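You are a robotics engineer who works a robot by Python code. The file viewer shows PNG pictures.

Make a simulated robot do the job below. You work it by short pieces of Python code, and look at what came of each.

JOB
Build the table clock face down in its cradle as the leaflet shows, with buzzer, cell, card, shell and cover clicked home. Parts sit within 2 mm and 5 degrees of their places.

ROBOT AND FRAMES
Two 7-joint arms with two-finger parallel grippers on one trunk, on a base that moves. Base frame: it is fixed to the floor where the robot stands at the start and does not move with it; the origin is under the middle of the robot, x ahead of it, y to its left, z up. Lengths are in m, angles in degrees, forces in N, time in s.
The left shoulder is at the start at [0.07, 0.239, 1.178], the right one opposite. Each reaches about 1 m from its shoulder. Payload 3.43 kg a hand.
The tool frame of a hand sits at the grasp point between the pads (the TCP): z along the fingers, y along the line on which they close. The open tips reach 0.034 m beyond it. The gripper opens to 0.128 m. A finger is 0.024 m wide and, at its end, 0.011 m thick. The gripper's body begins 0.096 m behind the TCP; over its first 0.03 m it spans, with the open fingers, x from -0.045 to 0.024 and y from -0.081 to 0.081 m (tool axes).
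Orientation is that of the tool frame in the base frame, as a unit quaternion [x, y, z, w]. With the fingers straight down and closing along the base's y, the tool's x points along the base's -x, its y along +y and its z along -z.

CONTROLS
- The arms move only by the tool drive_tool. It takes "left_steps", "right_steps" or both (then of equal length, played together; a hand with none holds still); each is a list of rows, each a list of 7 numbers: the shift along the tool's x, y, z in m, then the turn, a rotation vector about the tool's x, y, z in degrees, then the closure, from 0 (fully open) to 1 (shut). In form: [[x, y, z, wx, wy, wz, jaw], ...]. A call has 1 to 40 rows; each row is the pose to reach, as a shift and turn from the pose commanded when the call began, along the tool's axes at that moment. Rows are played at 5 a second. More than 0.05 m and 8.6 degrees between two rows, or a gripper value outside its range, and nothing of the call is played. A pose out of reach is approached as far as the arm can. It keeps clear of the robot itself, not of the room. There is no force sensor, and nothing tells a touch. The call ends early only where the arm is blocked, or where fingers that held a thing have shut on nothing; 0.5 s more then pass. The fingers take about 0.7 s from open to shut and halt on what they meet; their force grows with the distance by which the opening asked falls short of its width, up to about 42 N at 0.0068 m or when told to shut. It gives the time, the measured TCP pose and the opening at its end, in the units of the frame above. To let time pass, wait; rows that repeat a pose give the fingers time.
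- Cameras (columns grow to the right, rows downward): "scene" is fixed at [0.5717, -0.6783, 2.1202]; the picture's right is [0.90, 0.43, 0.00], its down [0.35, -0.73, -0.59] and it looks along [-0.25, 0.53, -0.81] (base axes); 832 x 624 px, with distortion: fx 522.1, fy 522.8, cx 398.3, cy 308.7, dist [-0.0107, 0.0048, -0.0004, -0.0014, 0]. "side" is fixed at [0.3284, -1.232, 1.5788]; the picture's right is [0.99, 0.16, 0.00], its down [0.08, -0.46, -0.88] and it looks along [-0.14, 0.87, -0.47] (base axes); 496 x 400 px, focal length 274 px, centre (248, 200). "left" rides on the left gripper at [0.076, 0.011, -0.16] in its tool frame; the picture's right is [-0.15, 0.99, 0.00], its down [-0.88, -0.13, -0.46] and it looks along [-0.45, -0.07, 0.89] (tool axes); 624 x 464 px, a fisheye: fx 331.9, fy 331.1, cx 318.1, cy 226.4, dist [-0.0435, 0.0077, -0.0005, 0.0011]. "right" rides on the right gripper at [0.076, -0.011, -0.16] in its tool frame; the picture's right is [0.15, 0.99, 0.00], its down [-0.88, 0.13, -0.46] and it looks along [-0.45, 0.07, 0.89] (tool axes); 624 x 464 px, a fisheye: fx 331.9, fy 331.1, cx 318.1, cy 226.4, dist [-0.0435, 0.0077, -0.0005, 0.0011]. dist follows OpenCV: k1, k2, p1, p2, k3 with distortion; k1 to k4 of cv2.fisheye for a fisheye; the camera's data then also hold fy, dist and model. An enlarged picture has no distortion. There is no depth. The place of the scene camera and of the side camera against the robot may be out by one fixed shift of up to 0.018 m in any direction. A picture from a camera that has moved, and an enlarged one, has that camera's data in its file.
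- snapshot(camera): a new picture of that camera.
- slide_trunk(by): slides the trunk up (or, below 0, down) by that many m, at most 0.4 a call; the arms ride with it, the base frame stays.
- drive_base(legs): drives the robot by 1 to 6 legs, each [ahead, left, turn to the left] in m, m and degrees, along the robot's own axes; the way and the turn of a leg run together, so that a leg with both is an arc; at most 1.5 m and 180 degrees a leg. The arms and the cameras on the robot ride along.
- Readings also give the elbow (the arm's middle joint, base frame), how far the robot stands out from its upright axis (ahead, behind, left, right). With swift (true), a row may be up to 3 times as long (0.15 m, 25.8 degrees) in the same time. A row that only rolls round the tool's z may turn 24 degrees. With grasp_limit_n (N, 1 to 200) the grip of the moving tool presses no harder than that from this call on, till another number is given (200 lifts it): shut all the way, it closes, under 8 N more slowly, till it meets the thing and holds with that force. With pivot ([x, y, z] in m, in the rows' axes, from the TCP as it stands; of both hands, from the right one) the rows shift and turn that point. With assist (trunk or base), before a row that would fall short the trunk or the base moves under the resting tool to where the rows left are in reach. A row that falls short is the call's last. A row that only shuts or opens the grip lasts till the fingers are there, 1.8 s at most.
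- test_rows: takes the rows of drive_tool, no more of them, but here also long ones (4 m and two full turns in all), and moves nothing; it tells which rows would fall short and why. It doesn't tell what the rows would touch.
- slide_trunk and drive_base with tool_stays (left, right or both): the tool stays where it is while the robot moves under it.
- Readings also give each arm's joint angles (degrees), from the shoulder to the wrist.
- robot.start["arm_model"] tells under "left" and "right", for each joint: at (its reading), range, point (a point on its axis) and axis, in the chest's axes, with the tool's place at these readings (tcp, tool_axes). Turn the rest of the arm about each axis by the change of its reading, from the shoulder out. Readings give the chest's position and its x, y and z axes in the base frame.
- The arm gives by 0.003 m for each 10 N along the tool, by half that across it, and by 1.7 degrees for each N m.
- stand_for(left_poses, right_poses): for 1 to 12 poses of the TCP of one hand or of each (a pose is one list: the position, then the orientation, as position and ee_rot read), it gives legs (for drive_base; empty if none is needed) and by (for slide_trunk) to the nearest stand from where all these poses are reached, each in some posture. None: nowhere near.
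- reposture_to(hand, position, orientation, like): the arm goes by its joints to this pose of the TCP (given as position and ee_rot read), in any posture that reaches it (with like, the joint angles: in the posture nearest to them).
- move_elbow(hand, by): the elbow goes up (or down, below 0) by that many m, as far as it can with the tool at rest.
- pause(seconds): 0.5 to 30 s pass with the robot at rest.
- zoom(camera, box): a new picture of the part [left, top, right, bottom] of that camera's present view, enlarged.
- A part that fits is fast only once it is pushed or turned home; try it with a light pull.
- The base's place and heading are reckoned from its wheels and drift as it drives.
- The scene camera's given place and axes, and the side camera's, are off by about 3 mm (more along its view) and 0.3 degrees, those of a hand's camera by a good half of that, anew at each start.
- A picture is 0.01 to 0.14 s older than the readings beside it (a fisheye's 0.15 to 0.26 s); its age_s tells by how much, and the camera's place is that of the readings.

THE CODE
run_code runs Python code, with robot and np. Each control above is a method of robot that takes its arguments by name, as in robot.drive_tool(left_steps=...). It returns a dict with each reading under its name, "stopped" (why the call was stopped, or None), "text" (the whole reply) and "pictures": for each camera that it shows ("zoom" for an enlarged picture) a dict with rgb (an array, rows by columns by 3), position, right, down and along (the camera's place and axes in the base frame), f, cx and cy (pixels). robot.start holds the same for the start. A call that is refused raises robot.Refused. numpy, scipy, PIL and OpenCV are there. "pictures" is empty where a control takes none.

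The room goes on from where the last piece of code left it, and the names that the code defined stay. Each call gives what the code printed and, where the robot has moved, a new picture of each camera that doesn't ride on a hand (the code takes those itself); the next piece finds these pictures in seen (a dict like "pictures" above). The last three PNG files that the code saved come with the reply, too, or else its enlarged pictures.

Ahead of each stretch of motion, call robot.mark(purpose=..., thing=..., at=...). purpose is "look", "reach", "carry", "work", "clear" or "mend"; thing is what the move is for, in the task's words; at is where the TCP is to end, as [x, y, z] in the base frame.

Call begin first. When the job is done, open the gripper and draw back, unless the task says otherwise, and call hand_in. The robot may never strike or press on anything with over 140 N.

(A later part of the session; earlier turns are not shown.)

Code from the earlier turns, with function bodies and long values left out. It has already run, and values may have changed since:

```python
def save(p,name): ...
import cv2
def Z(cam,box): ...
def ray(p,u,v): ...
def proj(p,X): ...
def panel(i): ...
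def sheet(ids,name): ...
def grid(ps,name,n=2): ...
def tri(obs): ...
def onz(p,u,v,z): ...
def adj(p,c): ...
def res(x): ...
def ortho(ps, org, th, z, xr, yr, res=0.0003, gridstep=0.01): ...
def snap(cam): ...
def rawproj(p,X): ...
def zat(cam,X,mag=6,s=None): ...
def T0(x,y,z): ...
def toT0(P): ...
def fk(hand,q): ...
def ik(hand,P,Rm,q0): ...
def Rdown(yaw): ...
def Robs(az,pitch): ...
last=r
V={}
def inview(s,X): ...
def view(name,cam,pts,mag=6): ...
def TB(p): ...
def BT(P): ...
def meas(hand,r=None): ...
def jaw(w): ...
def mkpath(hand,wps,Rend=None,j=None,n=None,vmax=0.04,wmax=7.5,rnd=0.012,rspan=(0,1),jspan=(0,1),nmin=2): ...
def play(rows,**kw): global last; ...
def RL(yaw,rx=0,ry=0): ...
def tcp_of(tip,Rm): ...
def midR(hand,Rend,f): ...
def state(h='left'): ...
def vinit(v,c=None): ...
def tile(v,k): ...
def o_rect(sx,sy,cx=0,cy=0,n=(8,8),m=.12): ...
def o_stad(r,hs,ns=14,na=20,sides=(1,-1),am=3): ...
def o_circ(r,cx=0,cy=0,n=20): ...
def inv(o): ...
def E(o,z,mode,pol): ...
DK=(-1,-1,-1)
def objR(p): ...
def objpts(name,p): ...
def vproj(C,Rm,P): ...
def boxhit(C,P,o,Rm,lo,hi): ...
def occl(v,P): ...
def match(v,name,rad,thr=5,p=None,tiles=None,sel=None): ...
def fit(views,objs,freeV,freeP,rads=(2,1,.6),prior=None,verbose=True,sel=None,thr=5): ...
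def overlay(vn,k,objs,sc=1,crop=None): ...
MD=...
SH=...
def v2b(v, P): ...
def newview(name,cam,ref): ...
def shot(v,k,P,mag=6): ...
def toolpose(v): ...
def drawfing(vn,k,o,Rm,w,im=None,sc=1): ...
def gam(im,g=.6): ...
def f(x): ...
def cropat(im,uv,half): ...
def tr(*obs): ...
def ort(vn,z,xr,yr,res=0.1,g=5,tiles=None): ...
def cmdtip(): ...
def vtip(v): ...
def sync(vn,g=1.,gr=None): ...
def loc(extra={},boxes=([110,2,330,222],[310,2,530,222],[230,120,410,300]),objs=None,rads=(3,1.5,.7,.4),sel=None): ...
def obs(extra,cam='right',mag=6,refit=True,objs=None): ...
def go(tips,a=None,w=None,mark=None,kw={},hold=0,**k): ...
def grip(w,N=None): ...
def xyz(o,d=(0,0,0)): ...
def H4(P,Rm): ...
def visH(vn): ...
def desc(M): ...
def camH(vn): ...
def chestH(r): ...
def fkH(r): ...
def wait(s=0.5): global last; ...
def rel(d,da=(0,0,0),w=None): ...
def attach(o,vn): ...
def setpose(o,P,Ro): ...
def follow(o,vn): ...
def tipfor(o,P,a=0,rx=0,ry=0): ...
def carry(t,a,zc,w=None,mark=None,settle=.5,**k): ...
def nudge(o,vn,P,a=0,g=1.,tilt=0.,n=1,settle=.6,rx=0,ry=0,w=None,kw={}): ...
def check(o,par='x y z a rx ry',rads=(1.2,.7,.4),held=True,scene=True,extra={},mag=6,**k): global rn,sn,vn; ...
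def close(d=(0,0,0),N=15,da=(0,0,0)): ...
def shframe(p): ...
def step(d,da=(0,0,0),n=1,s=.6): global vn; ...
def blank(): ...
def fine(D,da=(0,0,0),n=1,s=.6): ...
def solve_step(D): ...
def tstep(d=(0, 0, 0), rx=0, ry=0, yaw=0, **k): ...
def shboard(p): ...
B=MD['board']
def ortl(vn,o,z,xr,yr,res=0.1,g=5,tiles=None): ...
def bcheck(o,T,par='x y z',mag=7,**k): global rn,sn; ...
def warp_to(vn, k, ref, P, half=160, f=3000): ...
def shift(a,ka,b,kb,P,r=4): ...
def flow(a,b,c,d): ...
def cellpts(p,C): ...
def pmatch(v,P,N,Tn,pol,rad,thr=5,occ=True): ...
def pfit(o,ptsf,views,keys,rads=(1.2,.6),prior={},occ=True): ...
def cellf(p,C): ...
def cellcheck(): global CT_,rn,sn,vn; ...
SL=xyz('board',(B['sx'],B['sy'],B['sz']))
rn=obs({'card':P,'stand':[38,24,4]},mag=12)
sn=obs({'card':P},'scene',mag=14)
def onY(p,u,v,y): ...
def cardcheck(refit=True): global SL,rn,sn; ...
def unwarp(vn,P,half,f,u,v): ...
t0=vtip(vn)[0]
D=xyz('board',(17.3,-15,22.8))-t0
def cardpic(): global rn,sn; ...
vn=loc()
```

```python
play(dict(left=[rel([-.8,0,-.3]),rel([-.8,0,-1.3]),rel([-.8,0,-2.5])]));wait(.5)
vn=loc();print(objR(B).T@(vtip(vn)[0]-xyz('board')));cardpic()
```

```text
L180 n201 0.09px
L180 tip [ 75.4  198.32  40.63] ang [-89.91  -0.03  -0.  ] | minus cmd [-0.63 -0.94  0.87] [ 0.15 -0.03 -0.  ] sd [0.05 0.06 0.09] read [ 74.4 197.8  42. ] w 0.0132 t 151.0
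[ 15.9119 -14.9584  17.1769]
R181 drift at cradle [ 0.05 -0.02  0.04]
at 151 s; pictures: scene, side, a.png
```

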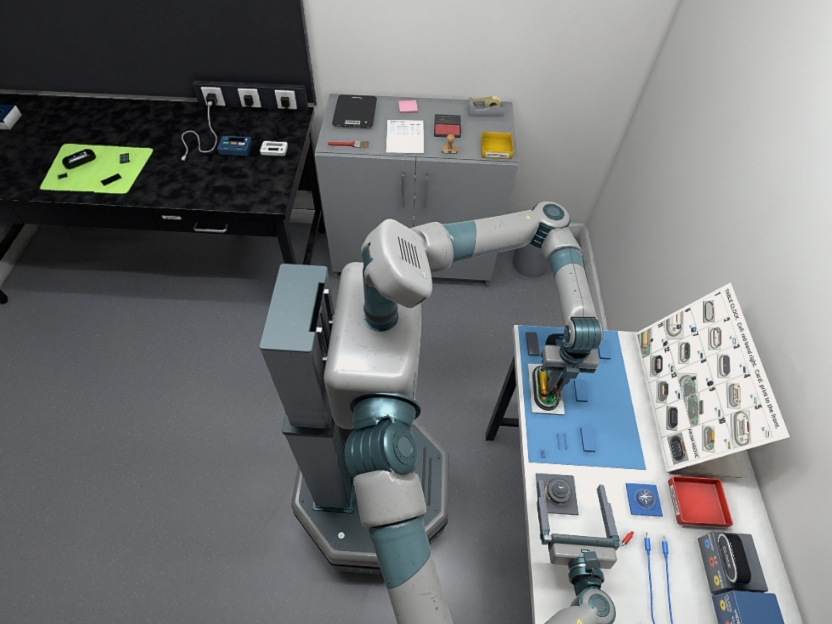

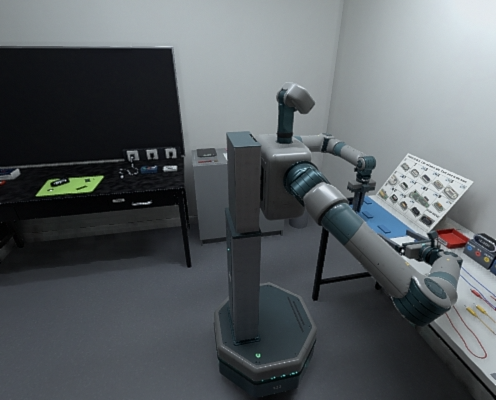

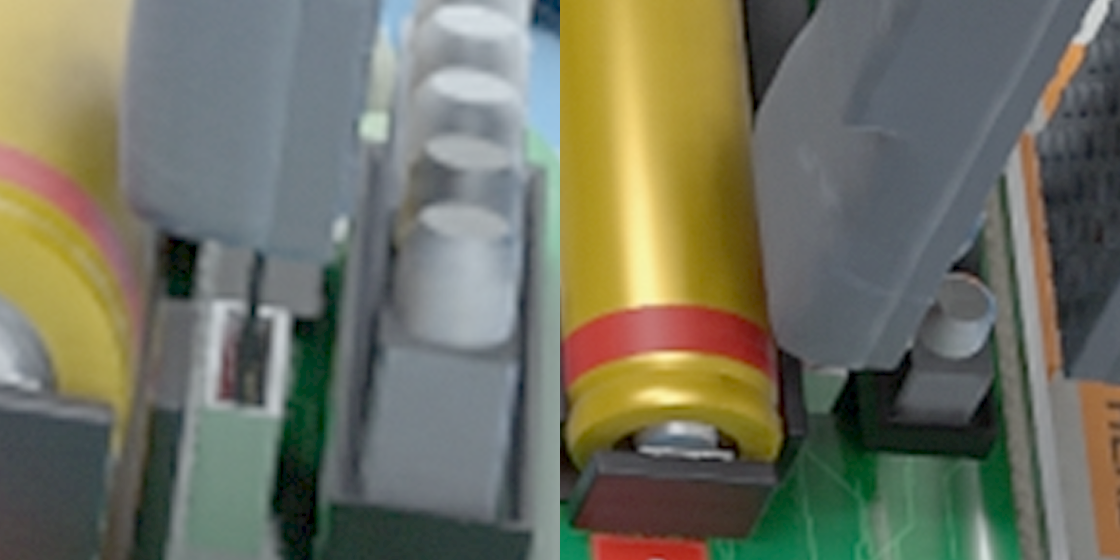

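```python
play(dict(left=[rel([.4,0,-1.2]),rel([.5,0,-2.4]),rel([.5,0,-3.5])]));wait(.5)
vn=loc();cardpic();fit([vn,rn,sn],['board'],[],{'board':'x y z a'},rads=(1,.5,.4));print(objR(B).T@(vtip(vn)[0]-xyz('board')))
```

```text
L183 n200 0.09px
L183 tip [ 76.25 198.36  38.12] ang [-89.91  -0.04  -0.01] | minus cmd [-0.29 -0.9   1.87] [ 0.16 -0.04 -0.01] sd [0.05 0.06 0.08] read [ 75.6 197.6  38.7] w 0.0131 t 152.4
R184 drift at cradle [0.03 0.04 0.06]
L183 n31 0.49px | R184 n53 0.33px | S185 n35 0.15px
board x=59.65(0.04) y=213.35(0.07) z=23.46(0.06) a=-0.32(0.07)
[ 16.675  -14.9019  14.6664]
at 152 s; pictures: scene, side, a.png
```

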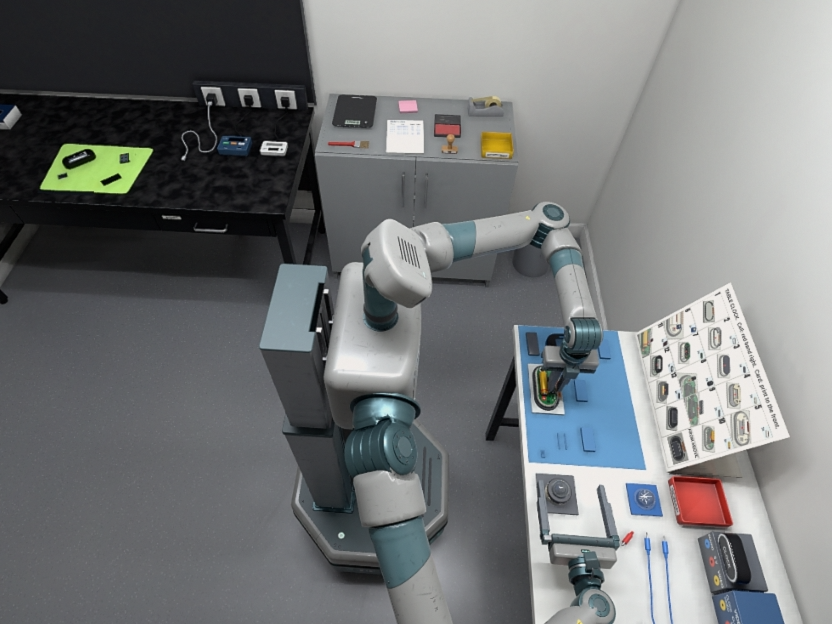

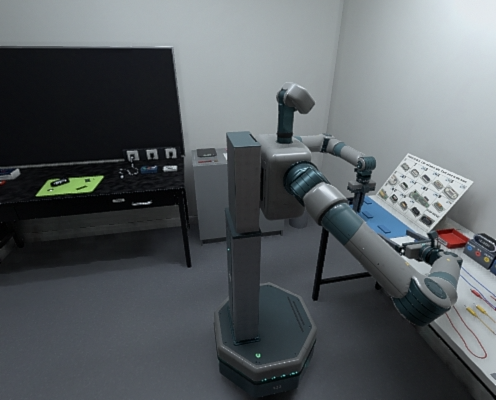

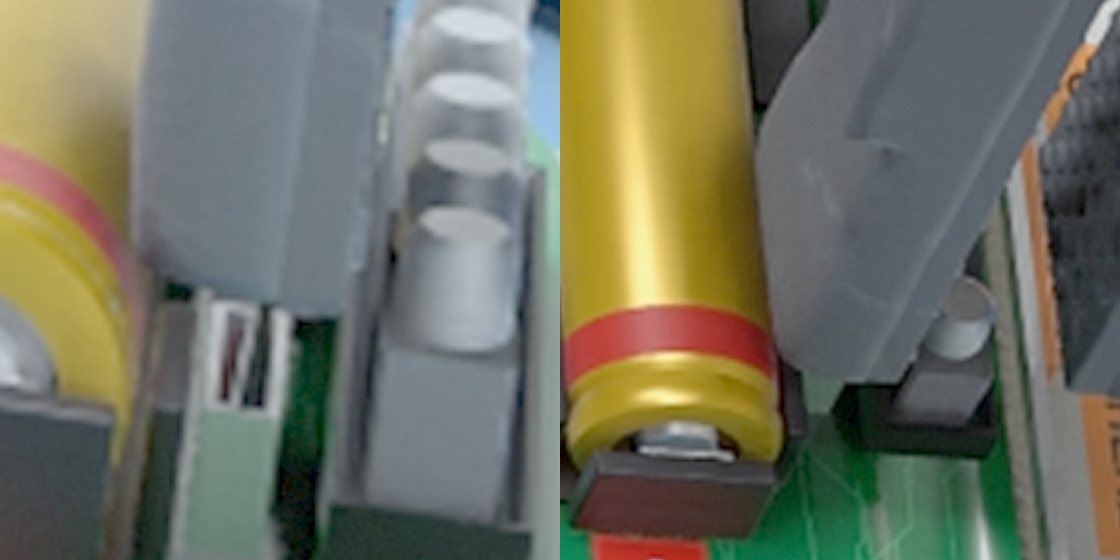

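```python
play(dict(left=[rel([-.5,0,-.8]),rel([-.5,0,-1.6])]));wait(.5)
vn=loc();cardpic();fit([vn,rn,sn],['board'],[],{'board':'x y z a'},rads=(1,.5,.4));print(objR(B).T@(vtip(vn)[0]-xyz('board')))
MD['shell']=dict(x=136.5,y=361.5,z=22,a=87.5,hs=35,r=28,wx=-9,wsx=28,wsy=73,kx=15.5,ksx=8,ksy=48)
grid([gam(ort(a,22,(68,205),(325,398),.16,10),.55) for a in('L1','S0','L50')],'b.png',3)
```

```text
L186 n194 0.09px
L186 tip [ 76.28 198.35  37.89] ang [-89.92  -0.02  -0.11] | minus cmd [ 0.24 -0.91  3.24] [ 0.14 -0.02 -0.11] sd [0.05 0.06 0.09] read [ 75.  199.1  38.5] w 0.0129 t 153.5
R187 drift at cradle [ 0.01 -0.02 -0.06]
L186 n29 0.57px | R187 n53 0.28px | S188 n37 0.16px
board x=59.66(0.04) y=213.45(0.06) z=23.44(0.06) a=-0.38(0.07)
[ 16.7191 -14.9929  14.4549]
at 154 s; pictures: scene, side, a.png, b.png
```

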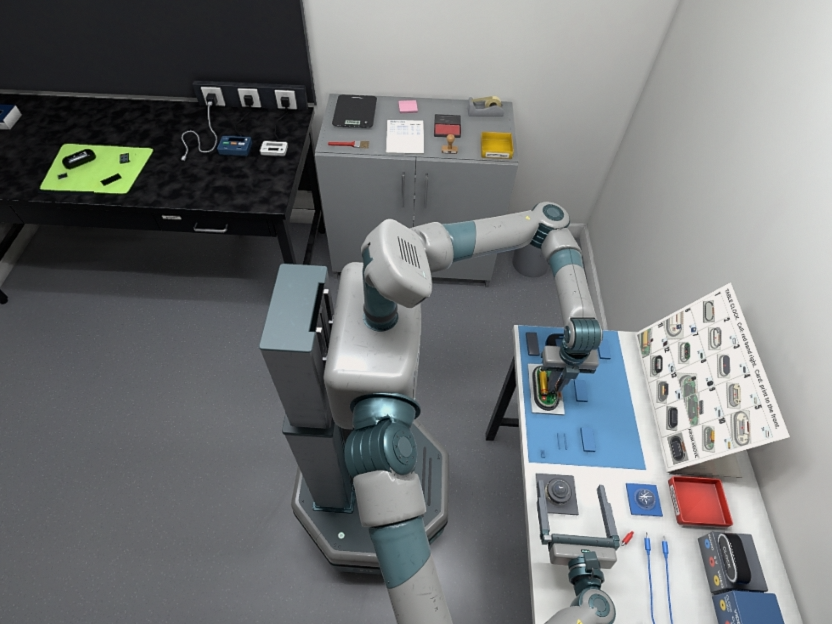

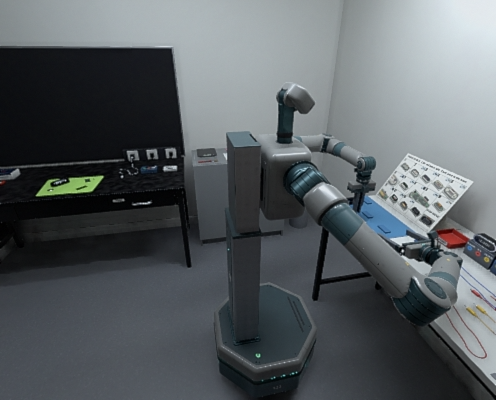

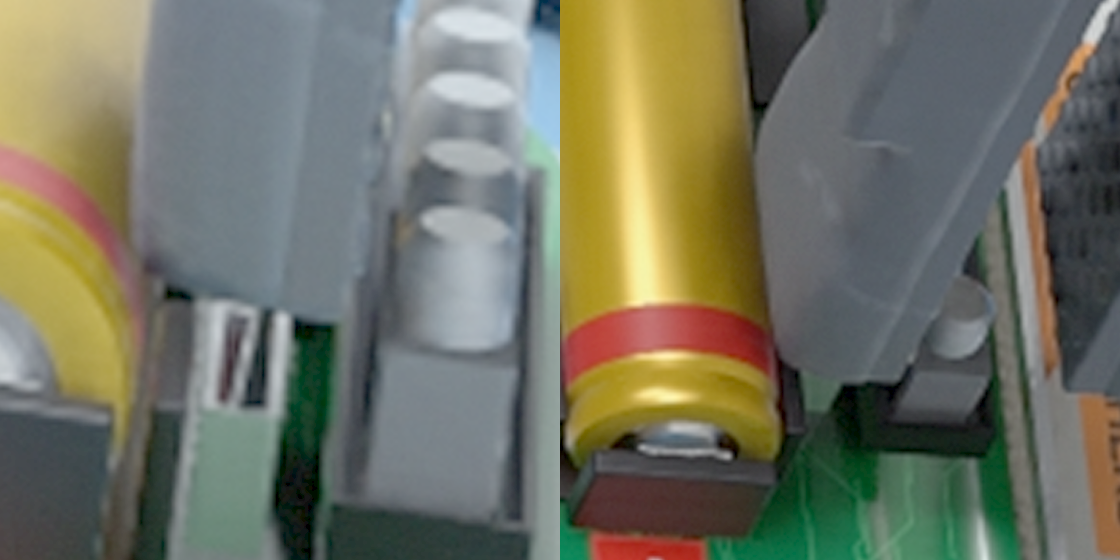

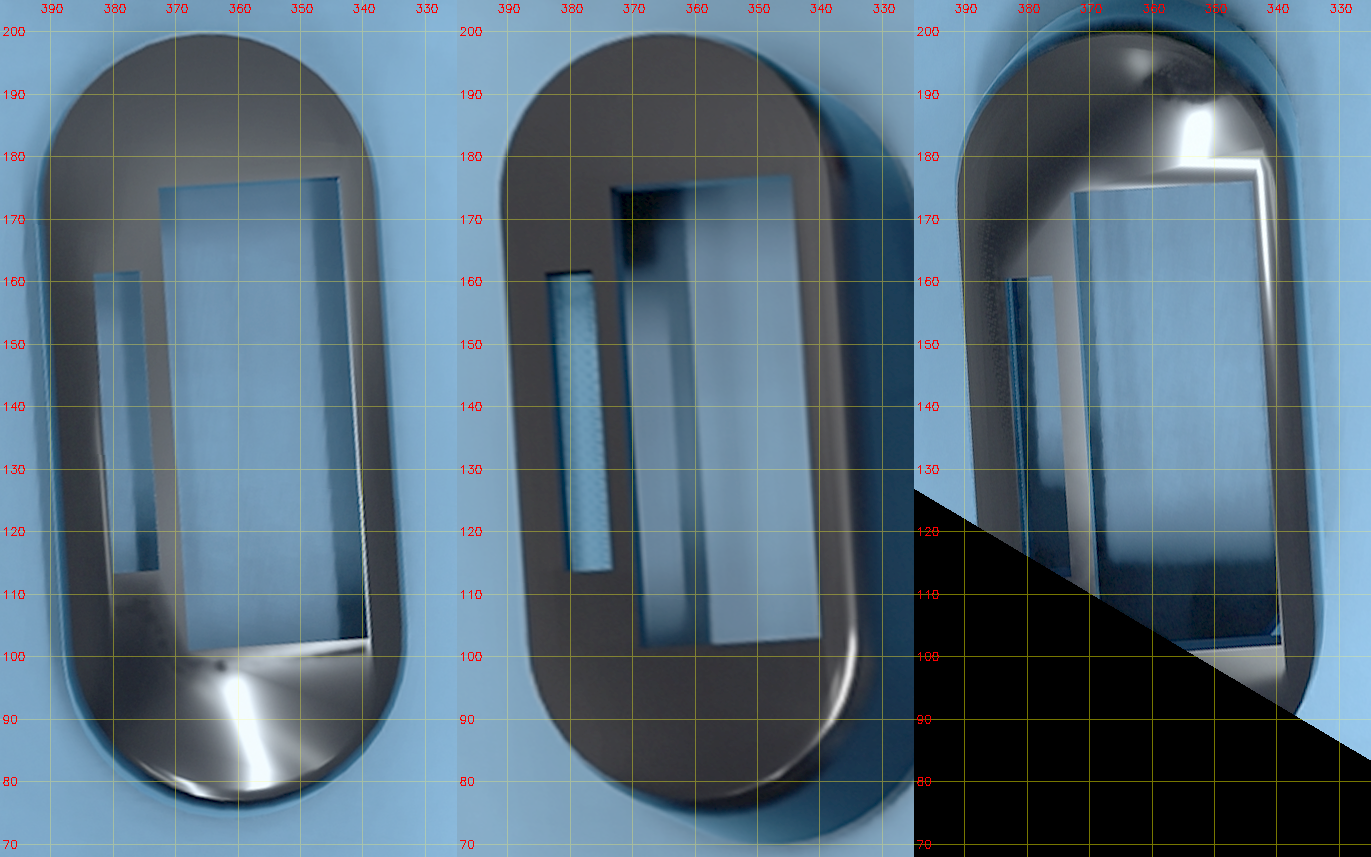

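```python
robot.mark(purpose='clear',thing='card',at=TB([76,205,110]).tolist())
play(dict(left=[rel([0,0,3]),rel([0,0,9]),rel([0,2,19]),rel([-3,6,28]),rel([-6,10,33])]));wait(.5)
vn=loc({'card':(SL+[0,0,5],12)});cardpic();fit([vn,rn,sn],['board'],[],{'board':'x y z a'},rads=(1,.5,.4))
SL=xyz('board',(B['sx'],B['sy'],B['sz']))
def drawcard(im,vn,P,half,f):
    T,_,_=unwarp(vn,P,half,f,0,0)
    for y in(-5.5,5.5):
        for z in(7.3,15):
            cv2.circle(im,tuple(np.round(proj(T,xyz('board',(B['sx'],B['sy']+y,z)))).astype(int)),2,(255,0,255),-1)
    return im
P=SL+[0,0,4]
grid([drawcard(gam(warp_to(a,'card',a,P,230,f),.55),a,P,230,f) for a,f in((rn,11000),(sn,26000),(vn,4500))],'a.png',3)
```

```text
L189 n184 0.08px
L189 tip [ 69.5  208.06  67.34] ang [-89.9   -0.04  -0.01] | minus cmd [-0.54 -1.21 -0.31] [ 0.17 -0.04 -0.01] sd [0.05 0.11 0.12] read [ 68.  208.   67.6] w 0.0132 t 155.5
R190 drift at cradle [-0.13  0.12 -0.06]
L189 n53 0.29px | R190 n65 0.34px | S191 n76 0.34px
board x=59.53(0.02) y=213.28(0.03) z=23.50(0.04) a=-0.21(0.06)
at 155 s; pictures: scene, side, a.png
```

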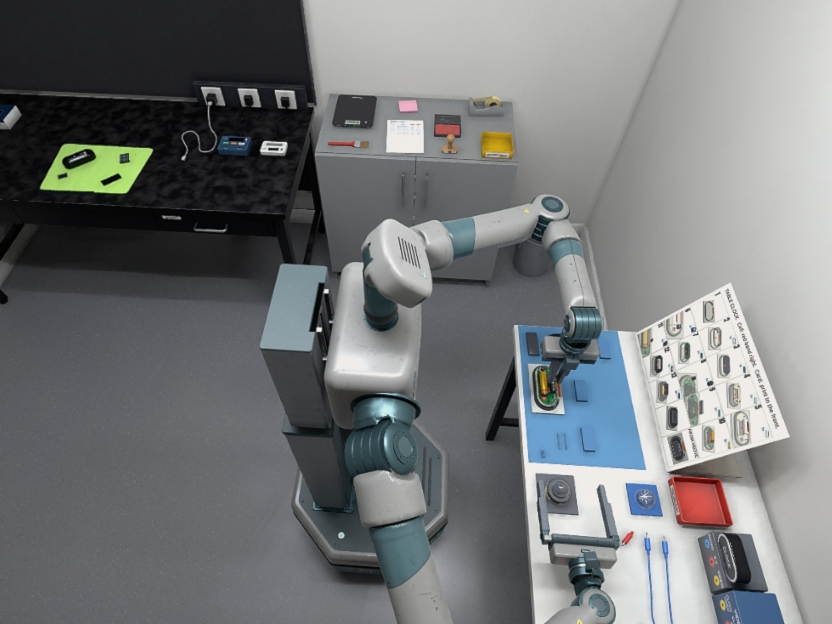

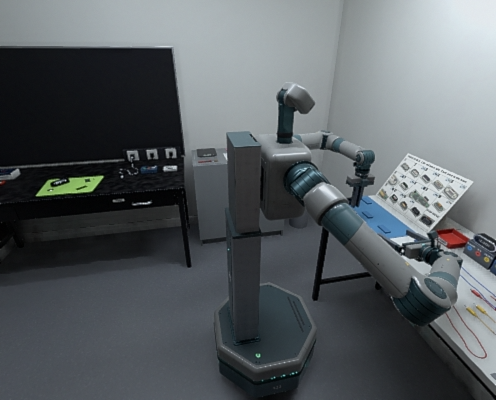

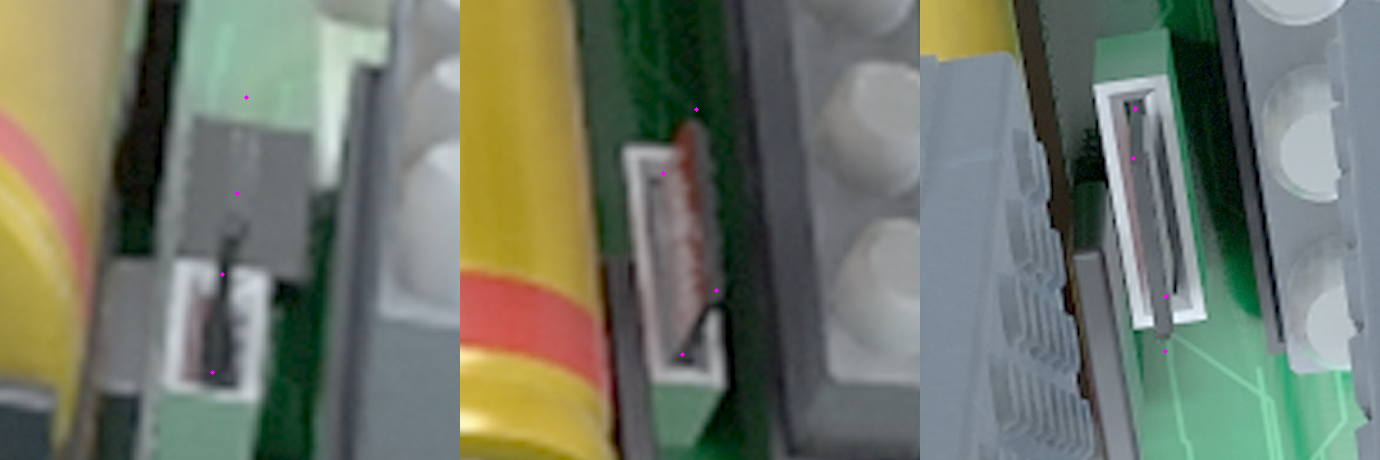

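```python
MD['shell']=dict(x=138.3,y=362,z=23,a=93.5,hs=35,r=27,rz=-1,wx=-6.5,wsx=29,wsy=74,kx=15.7,ksx=7.3,ksy=48)
SH['shell']=lambda p:[E(inv(o_rect(p['wsx'],p['wsy'],p['wx'],0,(10,22))),0,'w',DK),E(inv(o_rect(p['ksx'],p['ksy'],p['kx'],0,(4,16),.2)),0,'w',DK),E(o_stad(p['r'],p['hs']),p['rz'],'w',DK)]
fit(['S0','L0','L1','L2','L50','L69','R3','R2','L15','L86','L91','L54'],['shell'],[],{'shell':list(MD['shell'])},rads=(1.5,1,.5,.4))
setpose('buttons',xyz('board',(15.4,0.3,12.4)),np.eye(3));fit([vn,rn,sn],['buttons','ring'],[],{'buttons':'x y z a','ring':'x y z a'},rads=(1,.5))
g=xyz('shell');g[2]=9;print(g)
go([[110,310,75],[g[0],g[1],62],g+[.5,.8,.5]],[MD['shell']['a']-90,0,0],68,mark=('reach','shell'),rnd=.01,rspan=(0,.75),jspan=(0,.6),wmax=8.4);wait(.5)
vn=loc({'shell':(xyz('shell'),3)});rn=obs({'shell':xyz('shell'),'ring':xyz('ring')});sn=obs({'ring':xyz('ring')},'scene',mag=9)
fit([rn,sn],['buttons','ring','board'],[],{'buttons':'x y z a','ring':'x y z a','board':'x y z a'},rads=(1,.5))
grid([gam(V[vn]['tiles']['shell']['rgb'],.6),gam(ort(sn,23.5,(22,98),(142,282),.13,0),.8)],'a.png')
```

```text
S0 n82 0.21px | L0 n83 0.15px | L1 n59 0.21px | L2 n37 0.12px | L50 n56 0.19px | L69 n49 0.11px | R3 n24 0.44px | R2 n43 0.29px | L15 n46 0.28px | L86 n63 0.19px | L91 n72 0.12px | L54 n51 0.08px
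shell x=138.29(0.02) y=362.42(0.02) z=23.05(0.06) a=93.66(0.03) hs=34.88(0.05) r=26.51(0.03) rz=-1.02(0.09) wx=-6.49(0.03) wsx=28.90(0.05) wsy=74.04(0.09) kx=15.55(0.04) ksx=7.57(0.08) ksy=47.98(0.15)
L189 n65 0.13px | R190 n127 0.21px | S191 n96 0.37px
buttons x=74.73(0.04) y=213.19(0.05) z=35.63(0.03) a=0.13(0.17)
ring x=59.52(0.02) y=212.42(0.06) z=20.03(0.05) a=-0.10(0.05)
[138.2879 362.4203   9.    ]
L192 n159 0.05px
L192 tip [140.83 363.96   7.98] ang [ 3.74 -0.26 -0.02] | minus cmd [ 2.04  0.74 -1.52] [ 0.08 -0.26 -0.02] sd [0.06 0.07 0.18] read [138.6 364.5   9.2] w 0.0684 t 159.9
R193 drift at cradle [-0.02 -0.23  0.12]
R193 n201 0.23px | S194 n246 0.24px
buttons x=74.83(0.05) y=213.48(0.08) z=35.49(0.06) a=-0.19(0.19)
ring x=59.58(0.04) y=212.57(0.10) z=19.97(0.08) a=-0.11(0.08)
board x=59.55(0.04) y=213.28(0.09) z=23.53(0.09) a=-0.17(0.06)
at 160 s; pictures: scene, side
```

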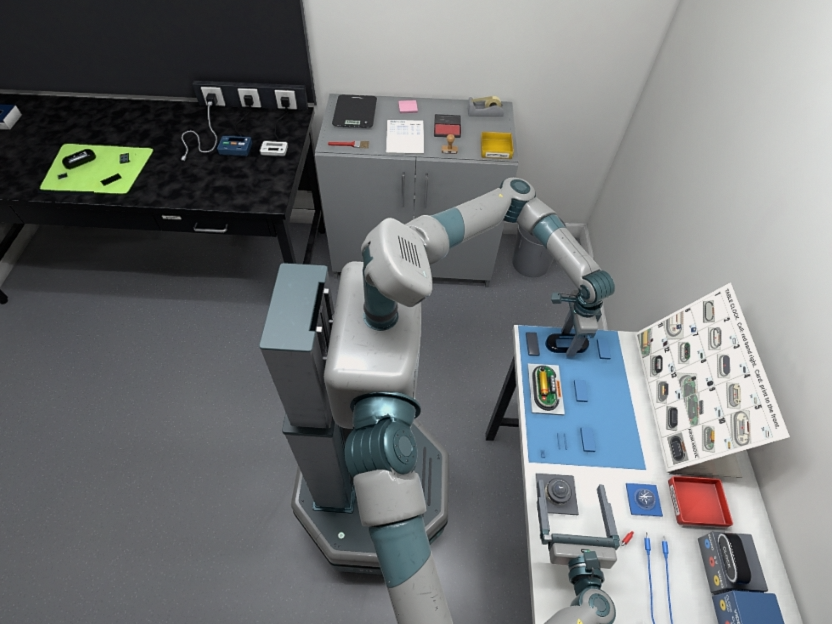

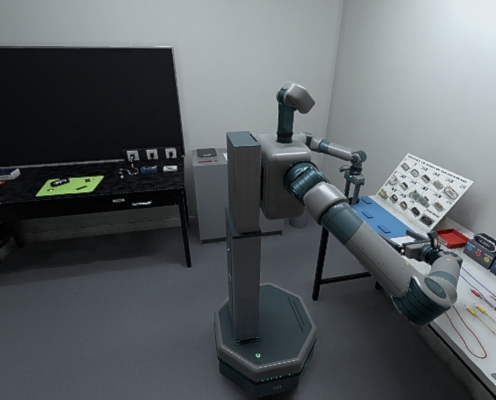

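```python
shot(V[rn],'sh2',[100,345,5],12);shot(V[rn],'cov',[36,335,5],12)
grid([gam(warp_to(rn,'sh2',rn,[100,345,8],300,5500),.45)[100:500],gam(warp_to(rn,'cov',rn,[36,340,5],300,7000),.5)[100:500]],'c.png')
grid([gam(ort(sn,23.5,(22,98),(142,282),.13,0),.8)],'d.png',1)
```

```text
at 160 s; pictures: c.png, d.png
```

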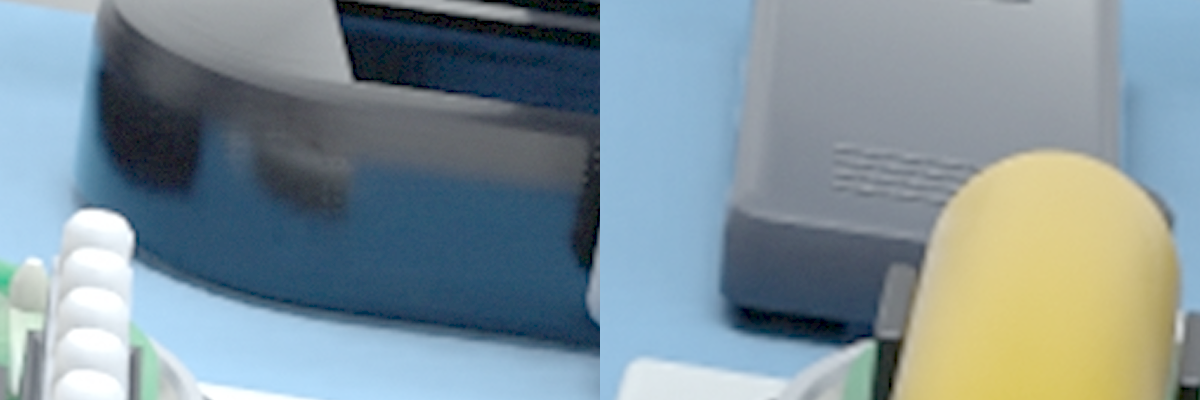

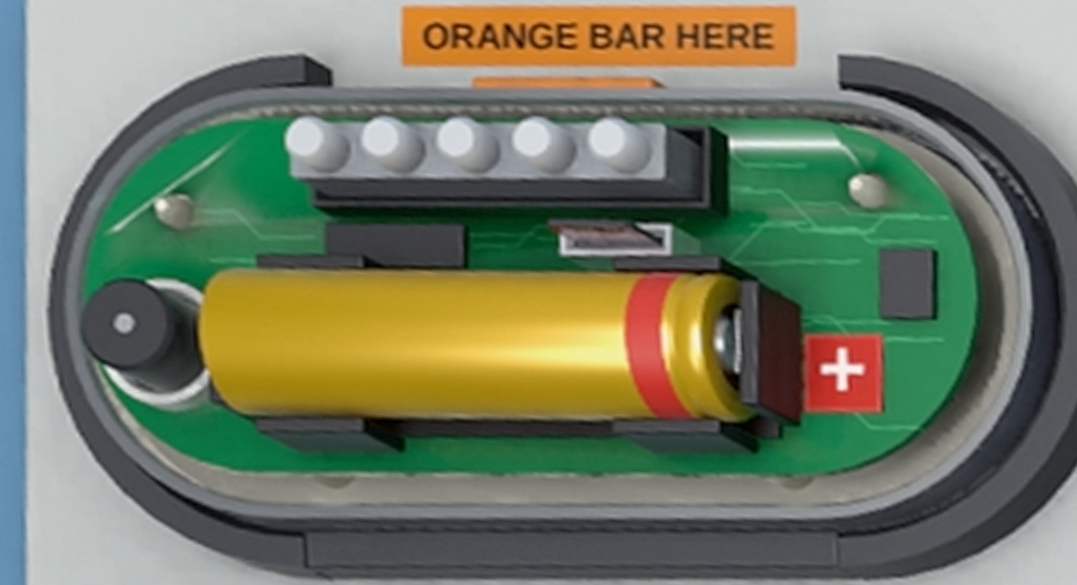

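```python
def pins(vn,org,z):
    return [gam(ort(vn,z,(org[0]+dx-4,org[0]+dx+4),(org[1]+dy-4,org[1]+dy+4),.03,0),.8) for dx,dy in((11,46),(14,-44))]
ims=pins('L40',(159.98,70.05),13.12+12)+pins('L189',(59.55,212.5),15.47+12)+pins('L168',(59.55,212.5),15.47+12)+pins('S0',(159.98,70.05),13.12+12)+pins(sn,(59.55,212.5),15.47+12)+pins('L192',(59.55,212.5),15.47+12)
for im in ims: cv2.drawMarker(im,(133,133),(255,0,255),cv2.MARKER_CROSS,14,1)
grid(ims,'e.png',6)
grid([gam(warp_to(a,k,'R75',[56,165,19],150,7000),.5) for a,k in(('R75','sensor'),('R92','buzzer'),(rn,'ring'))],'f.png',3)
```

```text
at 160 s; pictures: e.png, f.png
```

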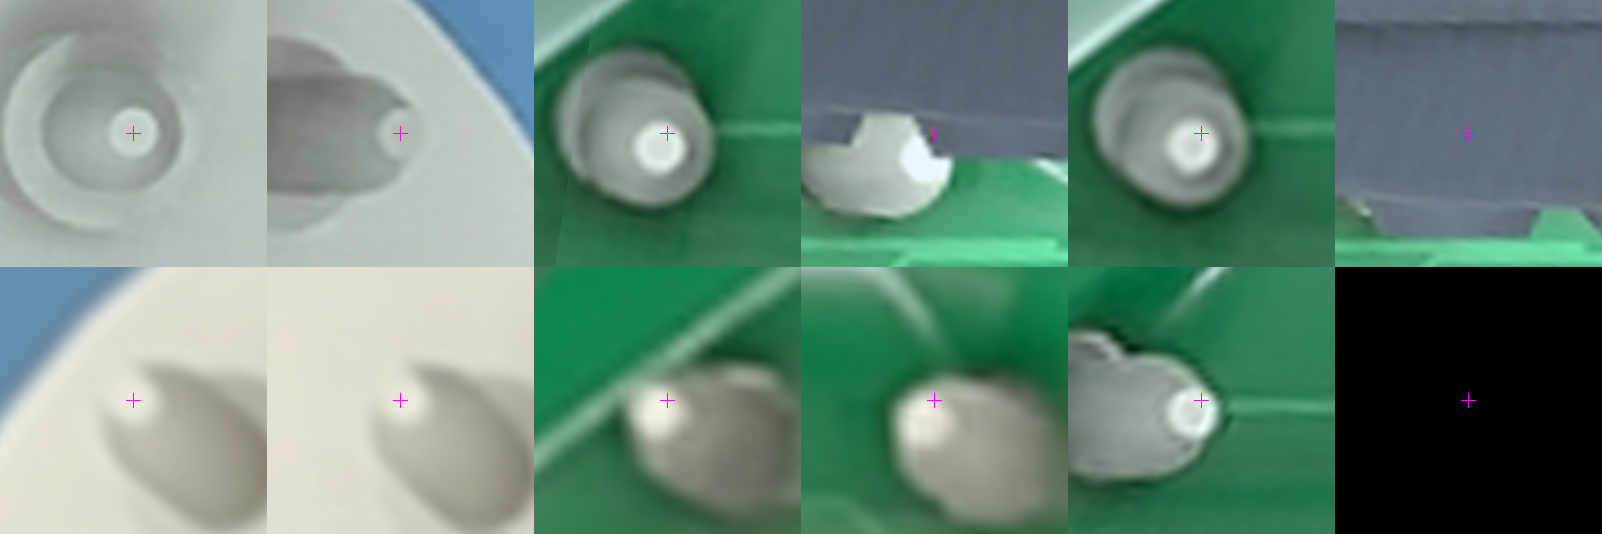

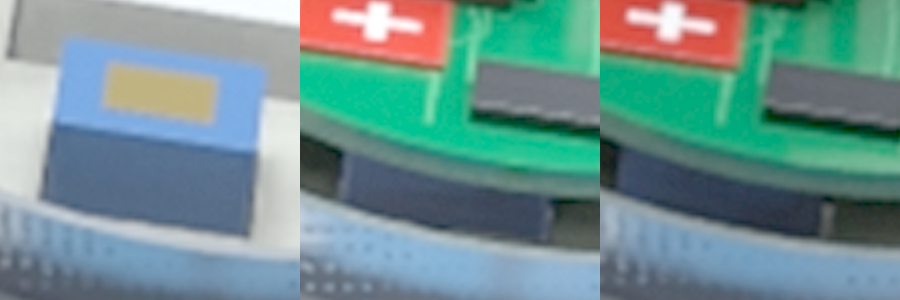

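```python
close([-2.4,-1.5,1.0],30)
vn=loc({'shell':(xyz('shell'),3)});fit([vn],['shell'],[],{'shell':'x y a'},rads=(1.5,1,.5));attach('shell',vn)
if 0.052<last['left_gripper_width']<0.062:
    RC=xyz('ring');t,a=tipfor('shell',RC+[0,0,23.05+4],MD['ring']['a']);print(t,a)
    carry(t+[.8,.8,.5],a,82,mark=('carry','shell',t-[0,0,7]),rnd=.008,rspan=(.12,.75),wmax=8.4)
    check('shell',extra={'shell':(RC+[0,0,25],3.3)});print(xyz('shell',(0,0,-23.05))-RC)
    grid([gam(overlay(vn,'shell',['shell']),.7),gam(overlay(rn,'shell',['shell']),.7)],'a.png')
```

```text
width 0.0549
L195 n163 0.06px
L195 tip [137.49 361.69   9.36] ang [ 3.76 -0.26  0.04] | minus cmd [ 1.11 -0.03 -1.14] [ 0.1  -0.26  0.04] sd [0.06 0.07 0.16] read [135.3 360.8  10.2] w 0.0549 t 161.1
L195 n57 0.14px
shell x=138.04(0.05) y=361.69(0.04) a=93.64(0.08)
in hand [-0.09 -0.53 13.69] [-0.06 -0.25 -0.12]
[ 59.6066 213.11    33.3312] [-89.995    0.0609   0.2518]
L196 n134 0.06px
L196 tip [ 60.2  211.94  32.53] ang [-89.73  -0.02   0.07] | minus cmd [-0.21 -1.97 -1.3 ] [ 0.27 -0.08 -0.19] sd [0.04 0.09 0.11] read [ 60.6 211.4  32.4] w 0.0549 t 166.3
R197 drift at cradle [ 0.16  0.01 -0.01]
L196 n48 0.14px | R197 n30 0.36px | S198 n29 0.11px
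shell x=60.12(0.04) y=211.50(0.06) z=46.47(0.07) a=0.12(0.07) rx=-0.04(0.09) ry=-0.57(0.27)
in hand [-0.09 -0.45 13.94] [-0.02 -0.64 -0.15]
[ 0.7723 -1.0911  3.4521]
at 166 s; pictures: scene, side, a.png
```

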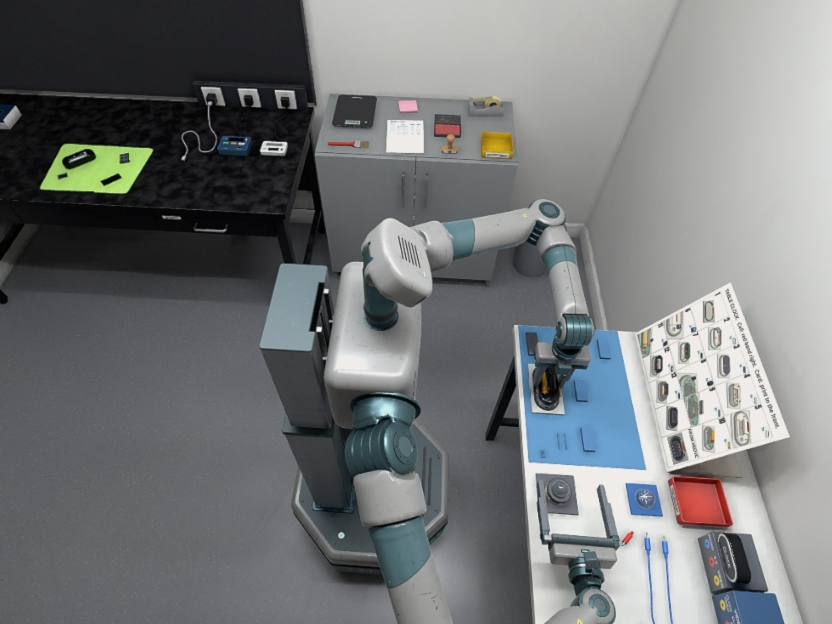

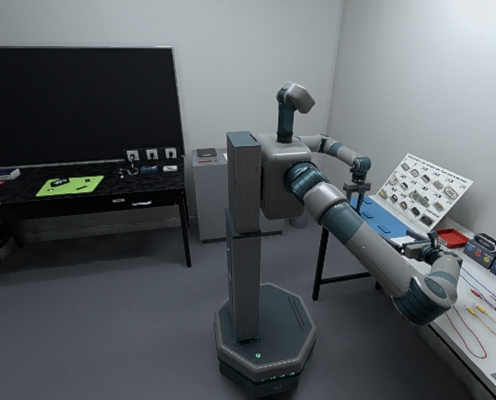

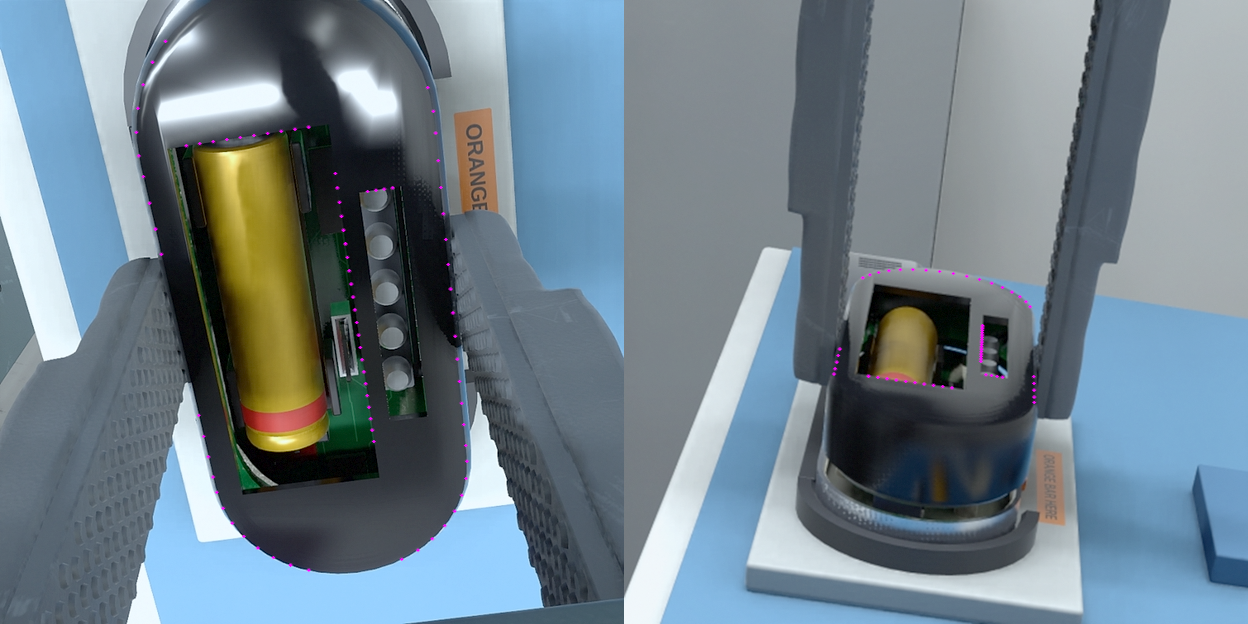

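```python
import inspect
print(MD['shell'])
print(vtip(vn),cmdtip())
```

```text
{'x': np.float64(60.11924825655406), 'y': np.float64(211.4962208580431), 'z': np.float64(46.4695625091795), 'a': np.float64(0.12133044945282764), 'hs': np.float64(34.879031958078315), 'r': np.float64(26.508041780897358), 'rz': np.float64(-1.0162619827627684), 'wx': np.float64(-6.4855054951217195), 'wsx': np.float64(28.904145290944005), 'wsy': np.float64(74.04459475711792), 'kx': np.float64(15.554372457999957), 'ksx': np.float64(7.5685956930138225), 'ksy': np.float64(47.97853335631345), 'rx': np.float64(-0.0439700841077297), 'ry': np.float64(-0.5727817880217267)}
(array([ 60.1953, 211.9388,  32.5276]), array([-89.7263,  -0.0226,   0.066 ])) (array([ 60.4066, 213.91  ,  33.8312]), array([-89.995 ,   0.0609,   0.2518]))
at 166 s; pictures: none, as the robot has not moved
```

```python
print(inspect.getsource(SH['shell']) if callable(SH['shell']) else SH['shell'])
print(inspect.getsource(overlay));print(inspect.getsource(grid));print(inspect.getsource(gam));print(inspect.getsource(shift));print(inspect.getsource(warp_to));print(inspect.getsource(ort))
for v in (vn,rn,sn): print(v,list(V[v]['tiles']))
print(RC, MD['ring'])
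ims=[V[vn]['tiles'][k]['rgb'] for k in V[vn]['tiles']]+[V[rn]['tiles'][k]['rgb'] for k in V[rn]['tiles']]+[V[sn]['tiles'][k]['rgb'] for k in V[sn]['tiles']]
grid([gam(i) for i in ims],'a.png',3)
```

```text
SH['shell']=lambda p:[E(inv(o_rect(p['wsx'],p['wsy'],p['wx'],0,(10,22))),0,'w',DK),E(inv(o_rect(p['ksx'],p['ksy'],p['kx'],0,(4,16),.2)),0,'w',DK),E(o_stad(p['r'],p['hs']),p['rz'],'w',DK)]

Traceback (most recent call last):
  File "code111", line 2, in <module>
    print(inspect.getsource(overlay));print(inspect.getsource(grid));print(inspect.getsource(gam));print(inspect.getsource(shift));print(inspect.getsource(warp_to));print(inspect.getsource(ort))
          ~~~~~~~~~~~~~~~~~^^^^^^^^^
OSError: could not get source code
at 166 s; pictures: none, as the robot has not moved
```

```python
ims=[V[vn]['tiles'][k]['rgb'] for k in V[vn]['tiles']]
grid([gam(i) for i in ims],'a.png',3)
ims=[V[rn]['tiles'][k]['rgb'] for k in V[rn]['tiles']]+[V[sn]['tiles'][k]['rgb'] for k in V[sn]['tiles']]
grid([gam(i) for i in ims],'b.png',2)
```

```text
at 166 s; pictures: a.png, b.png
```

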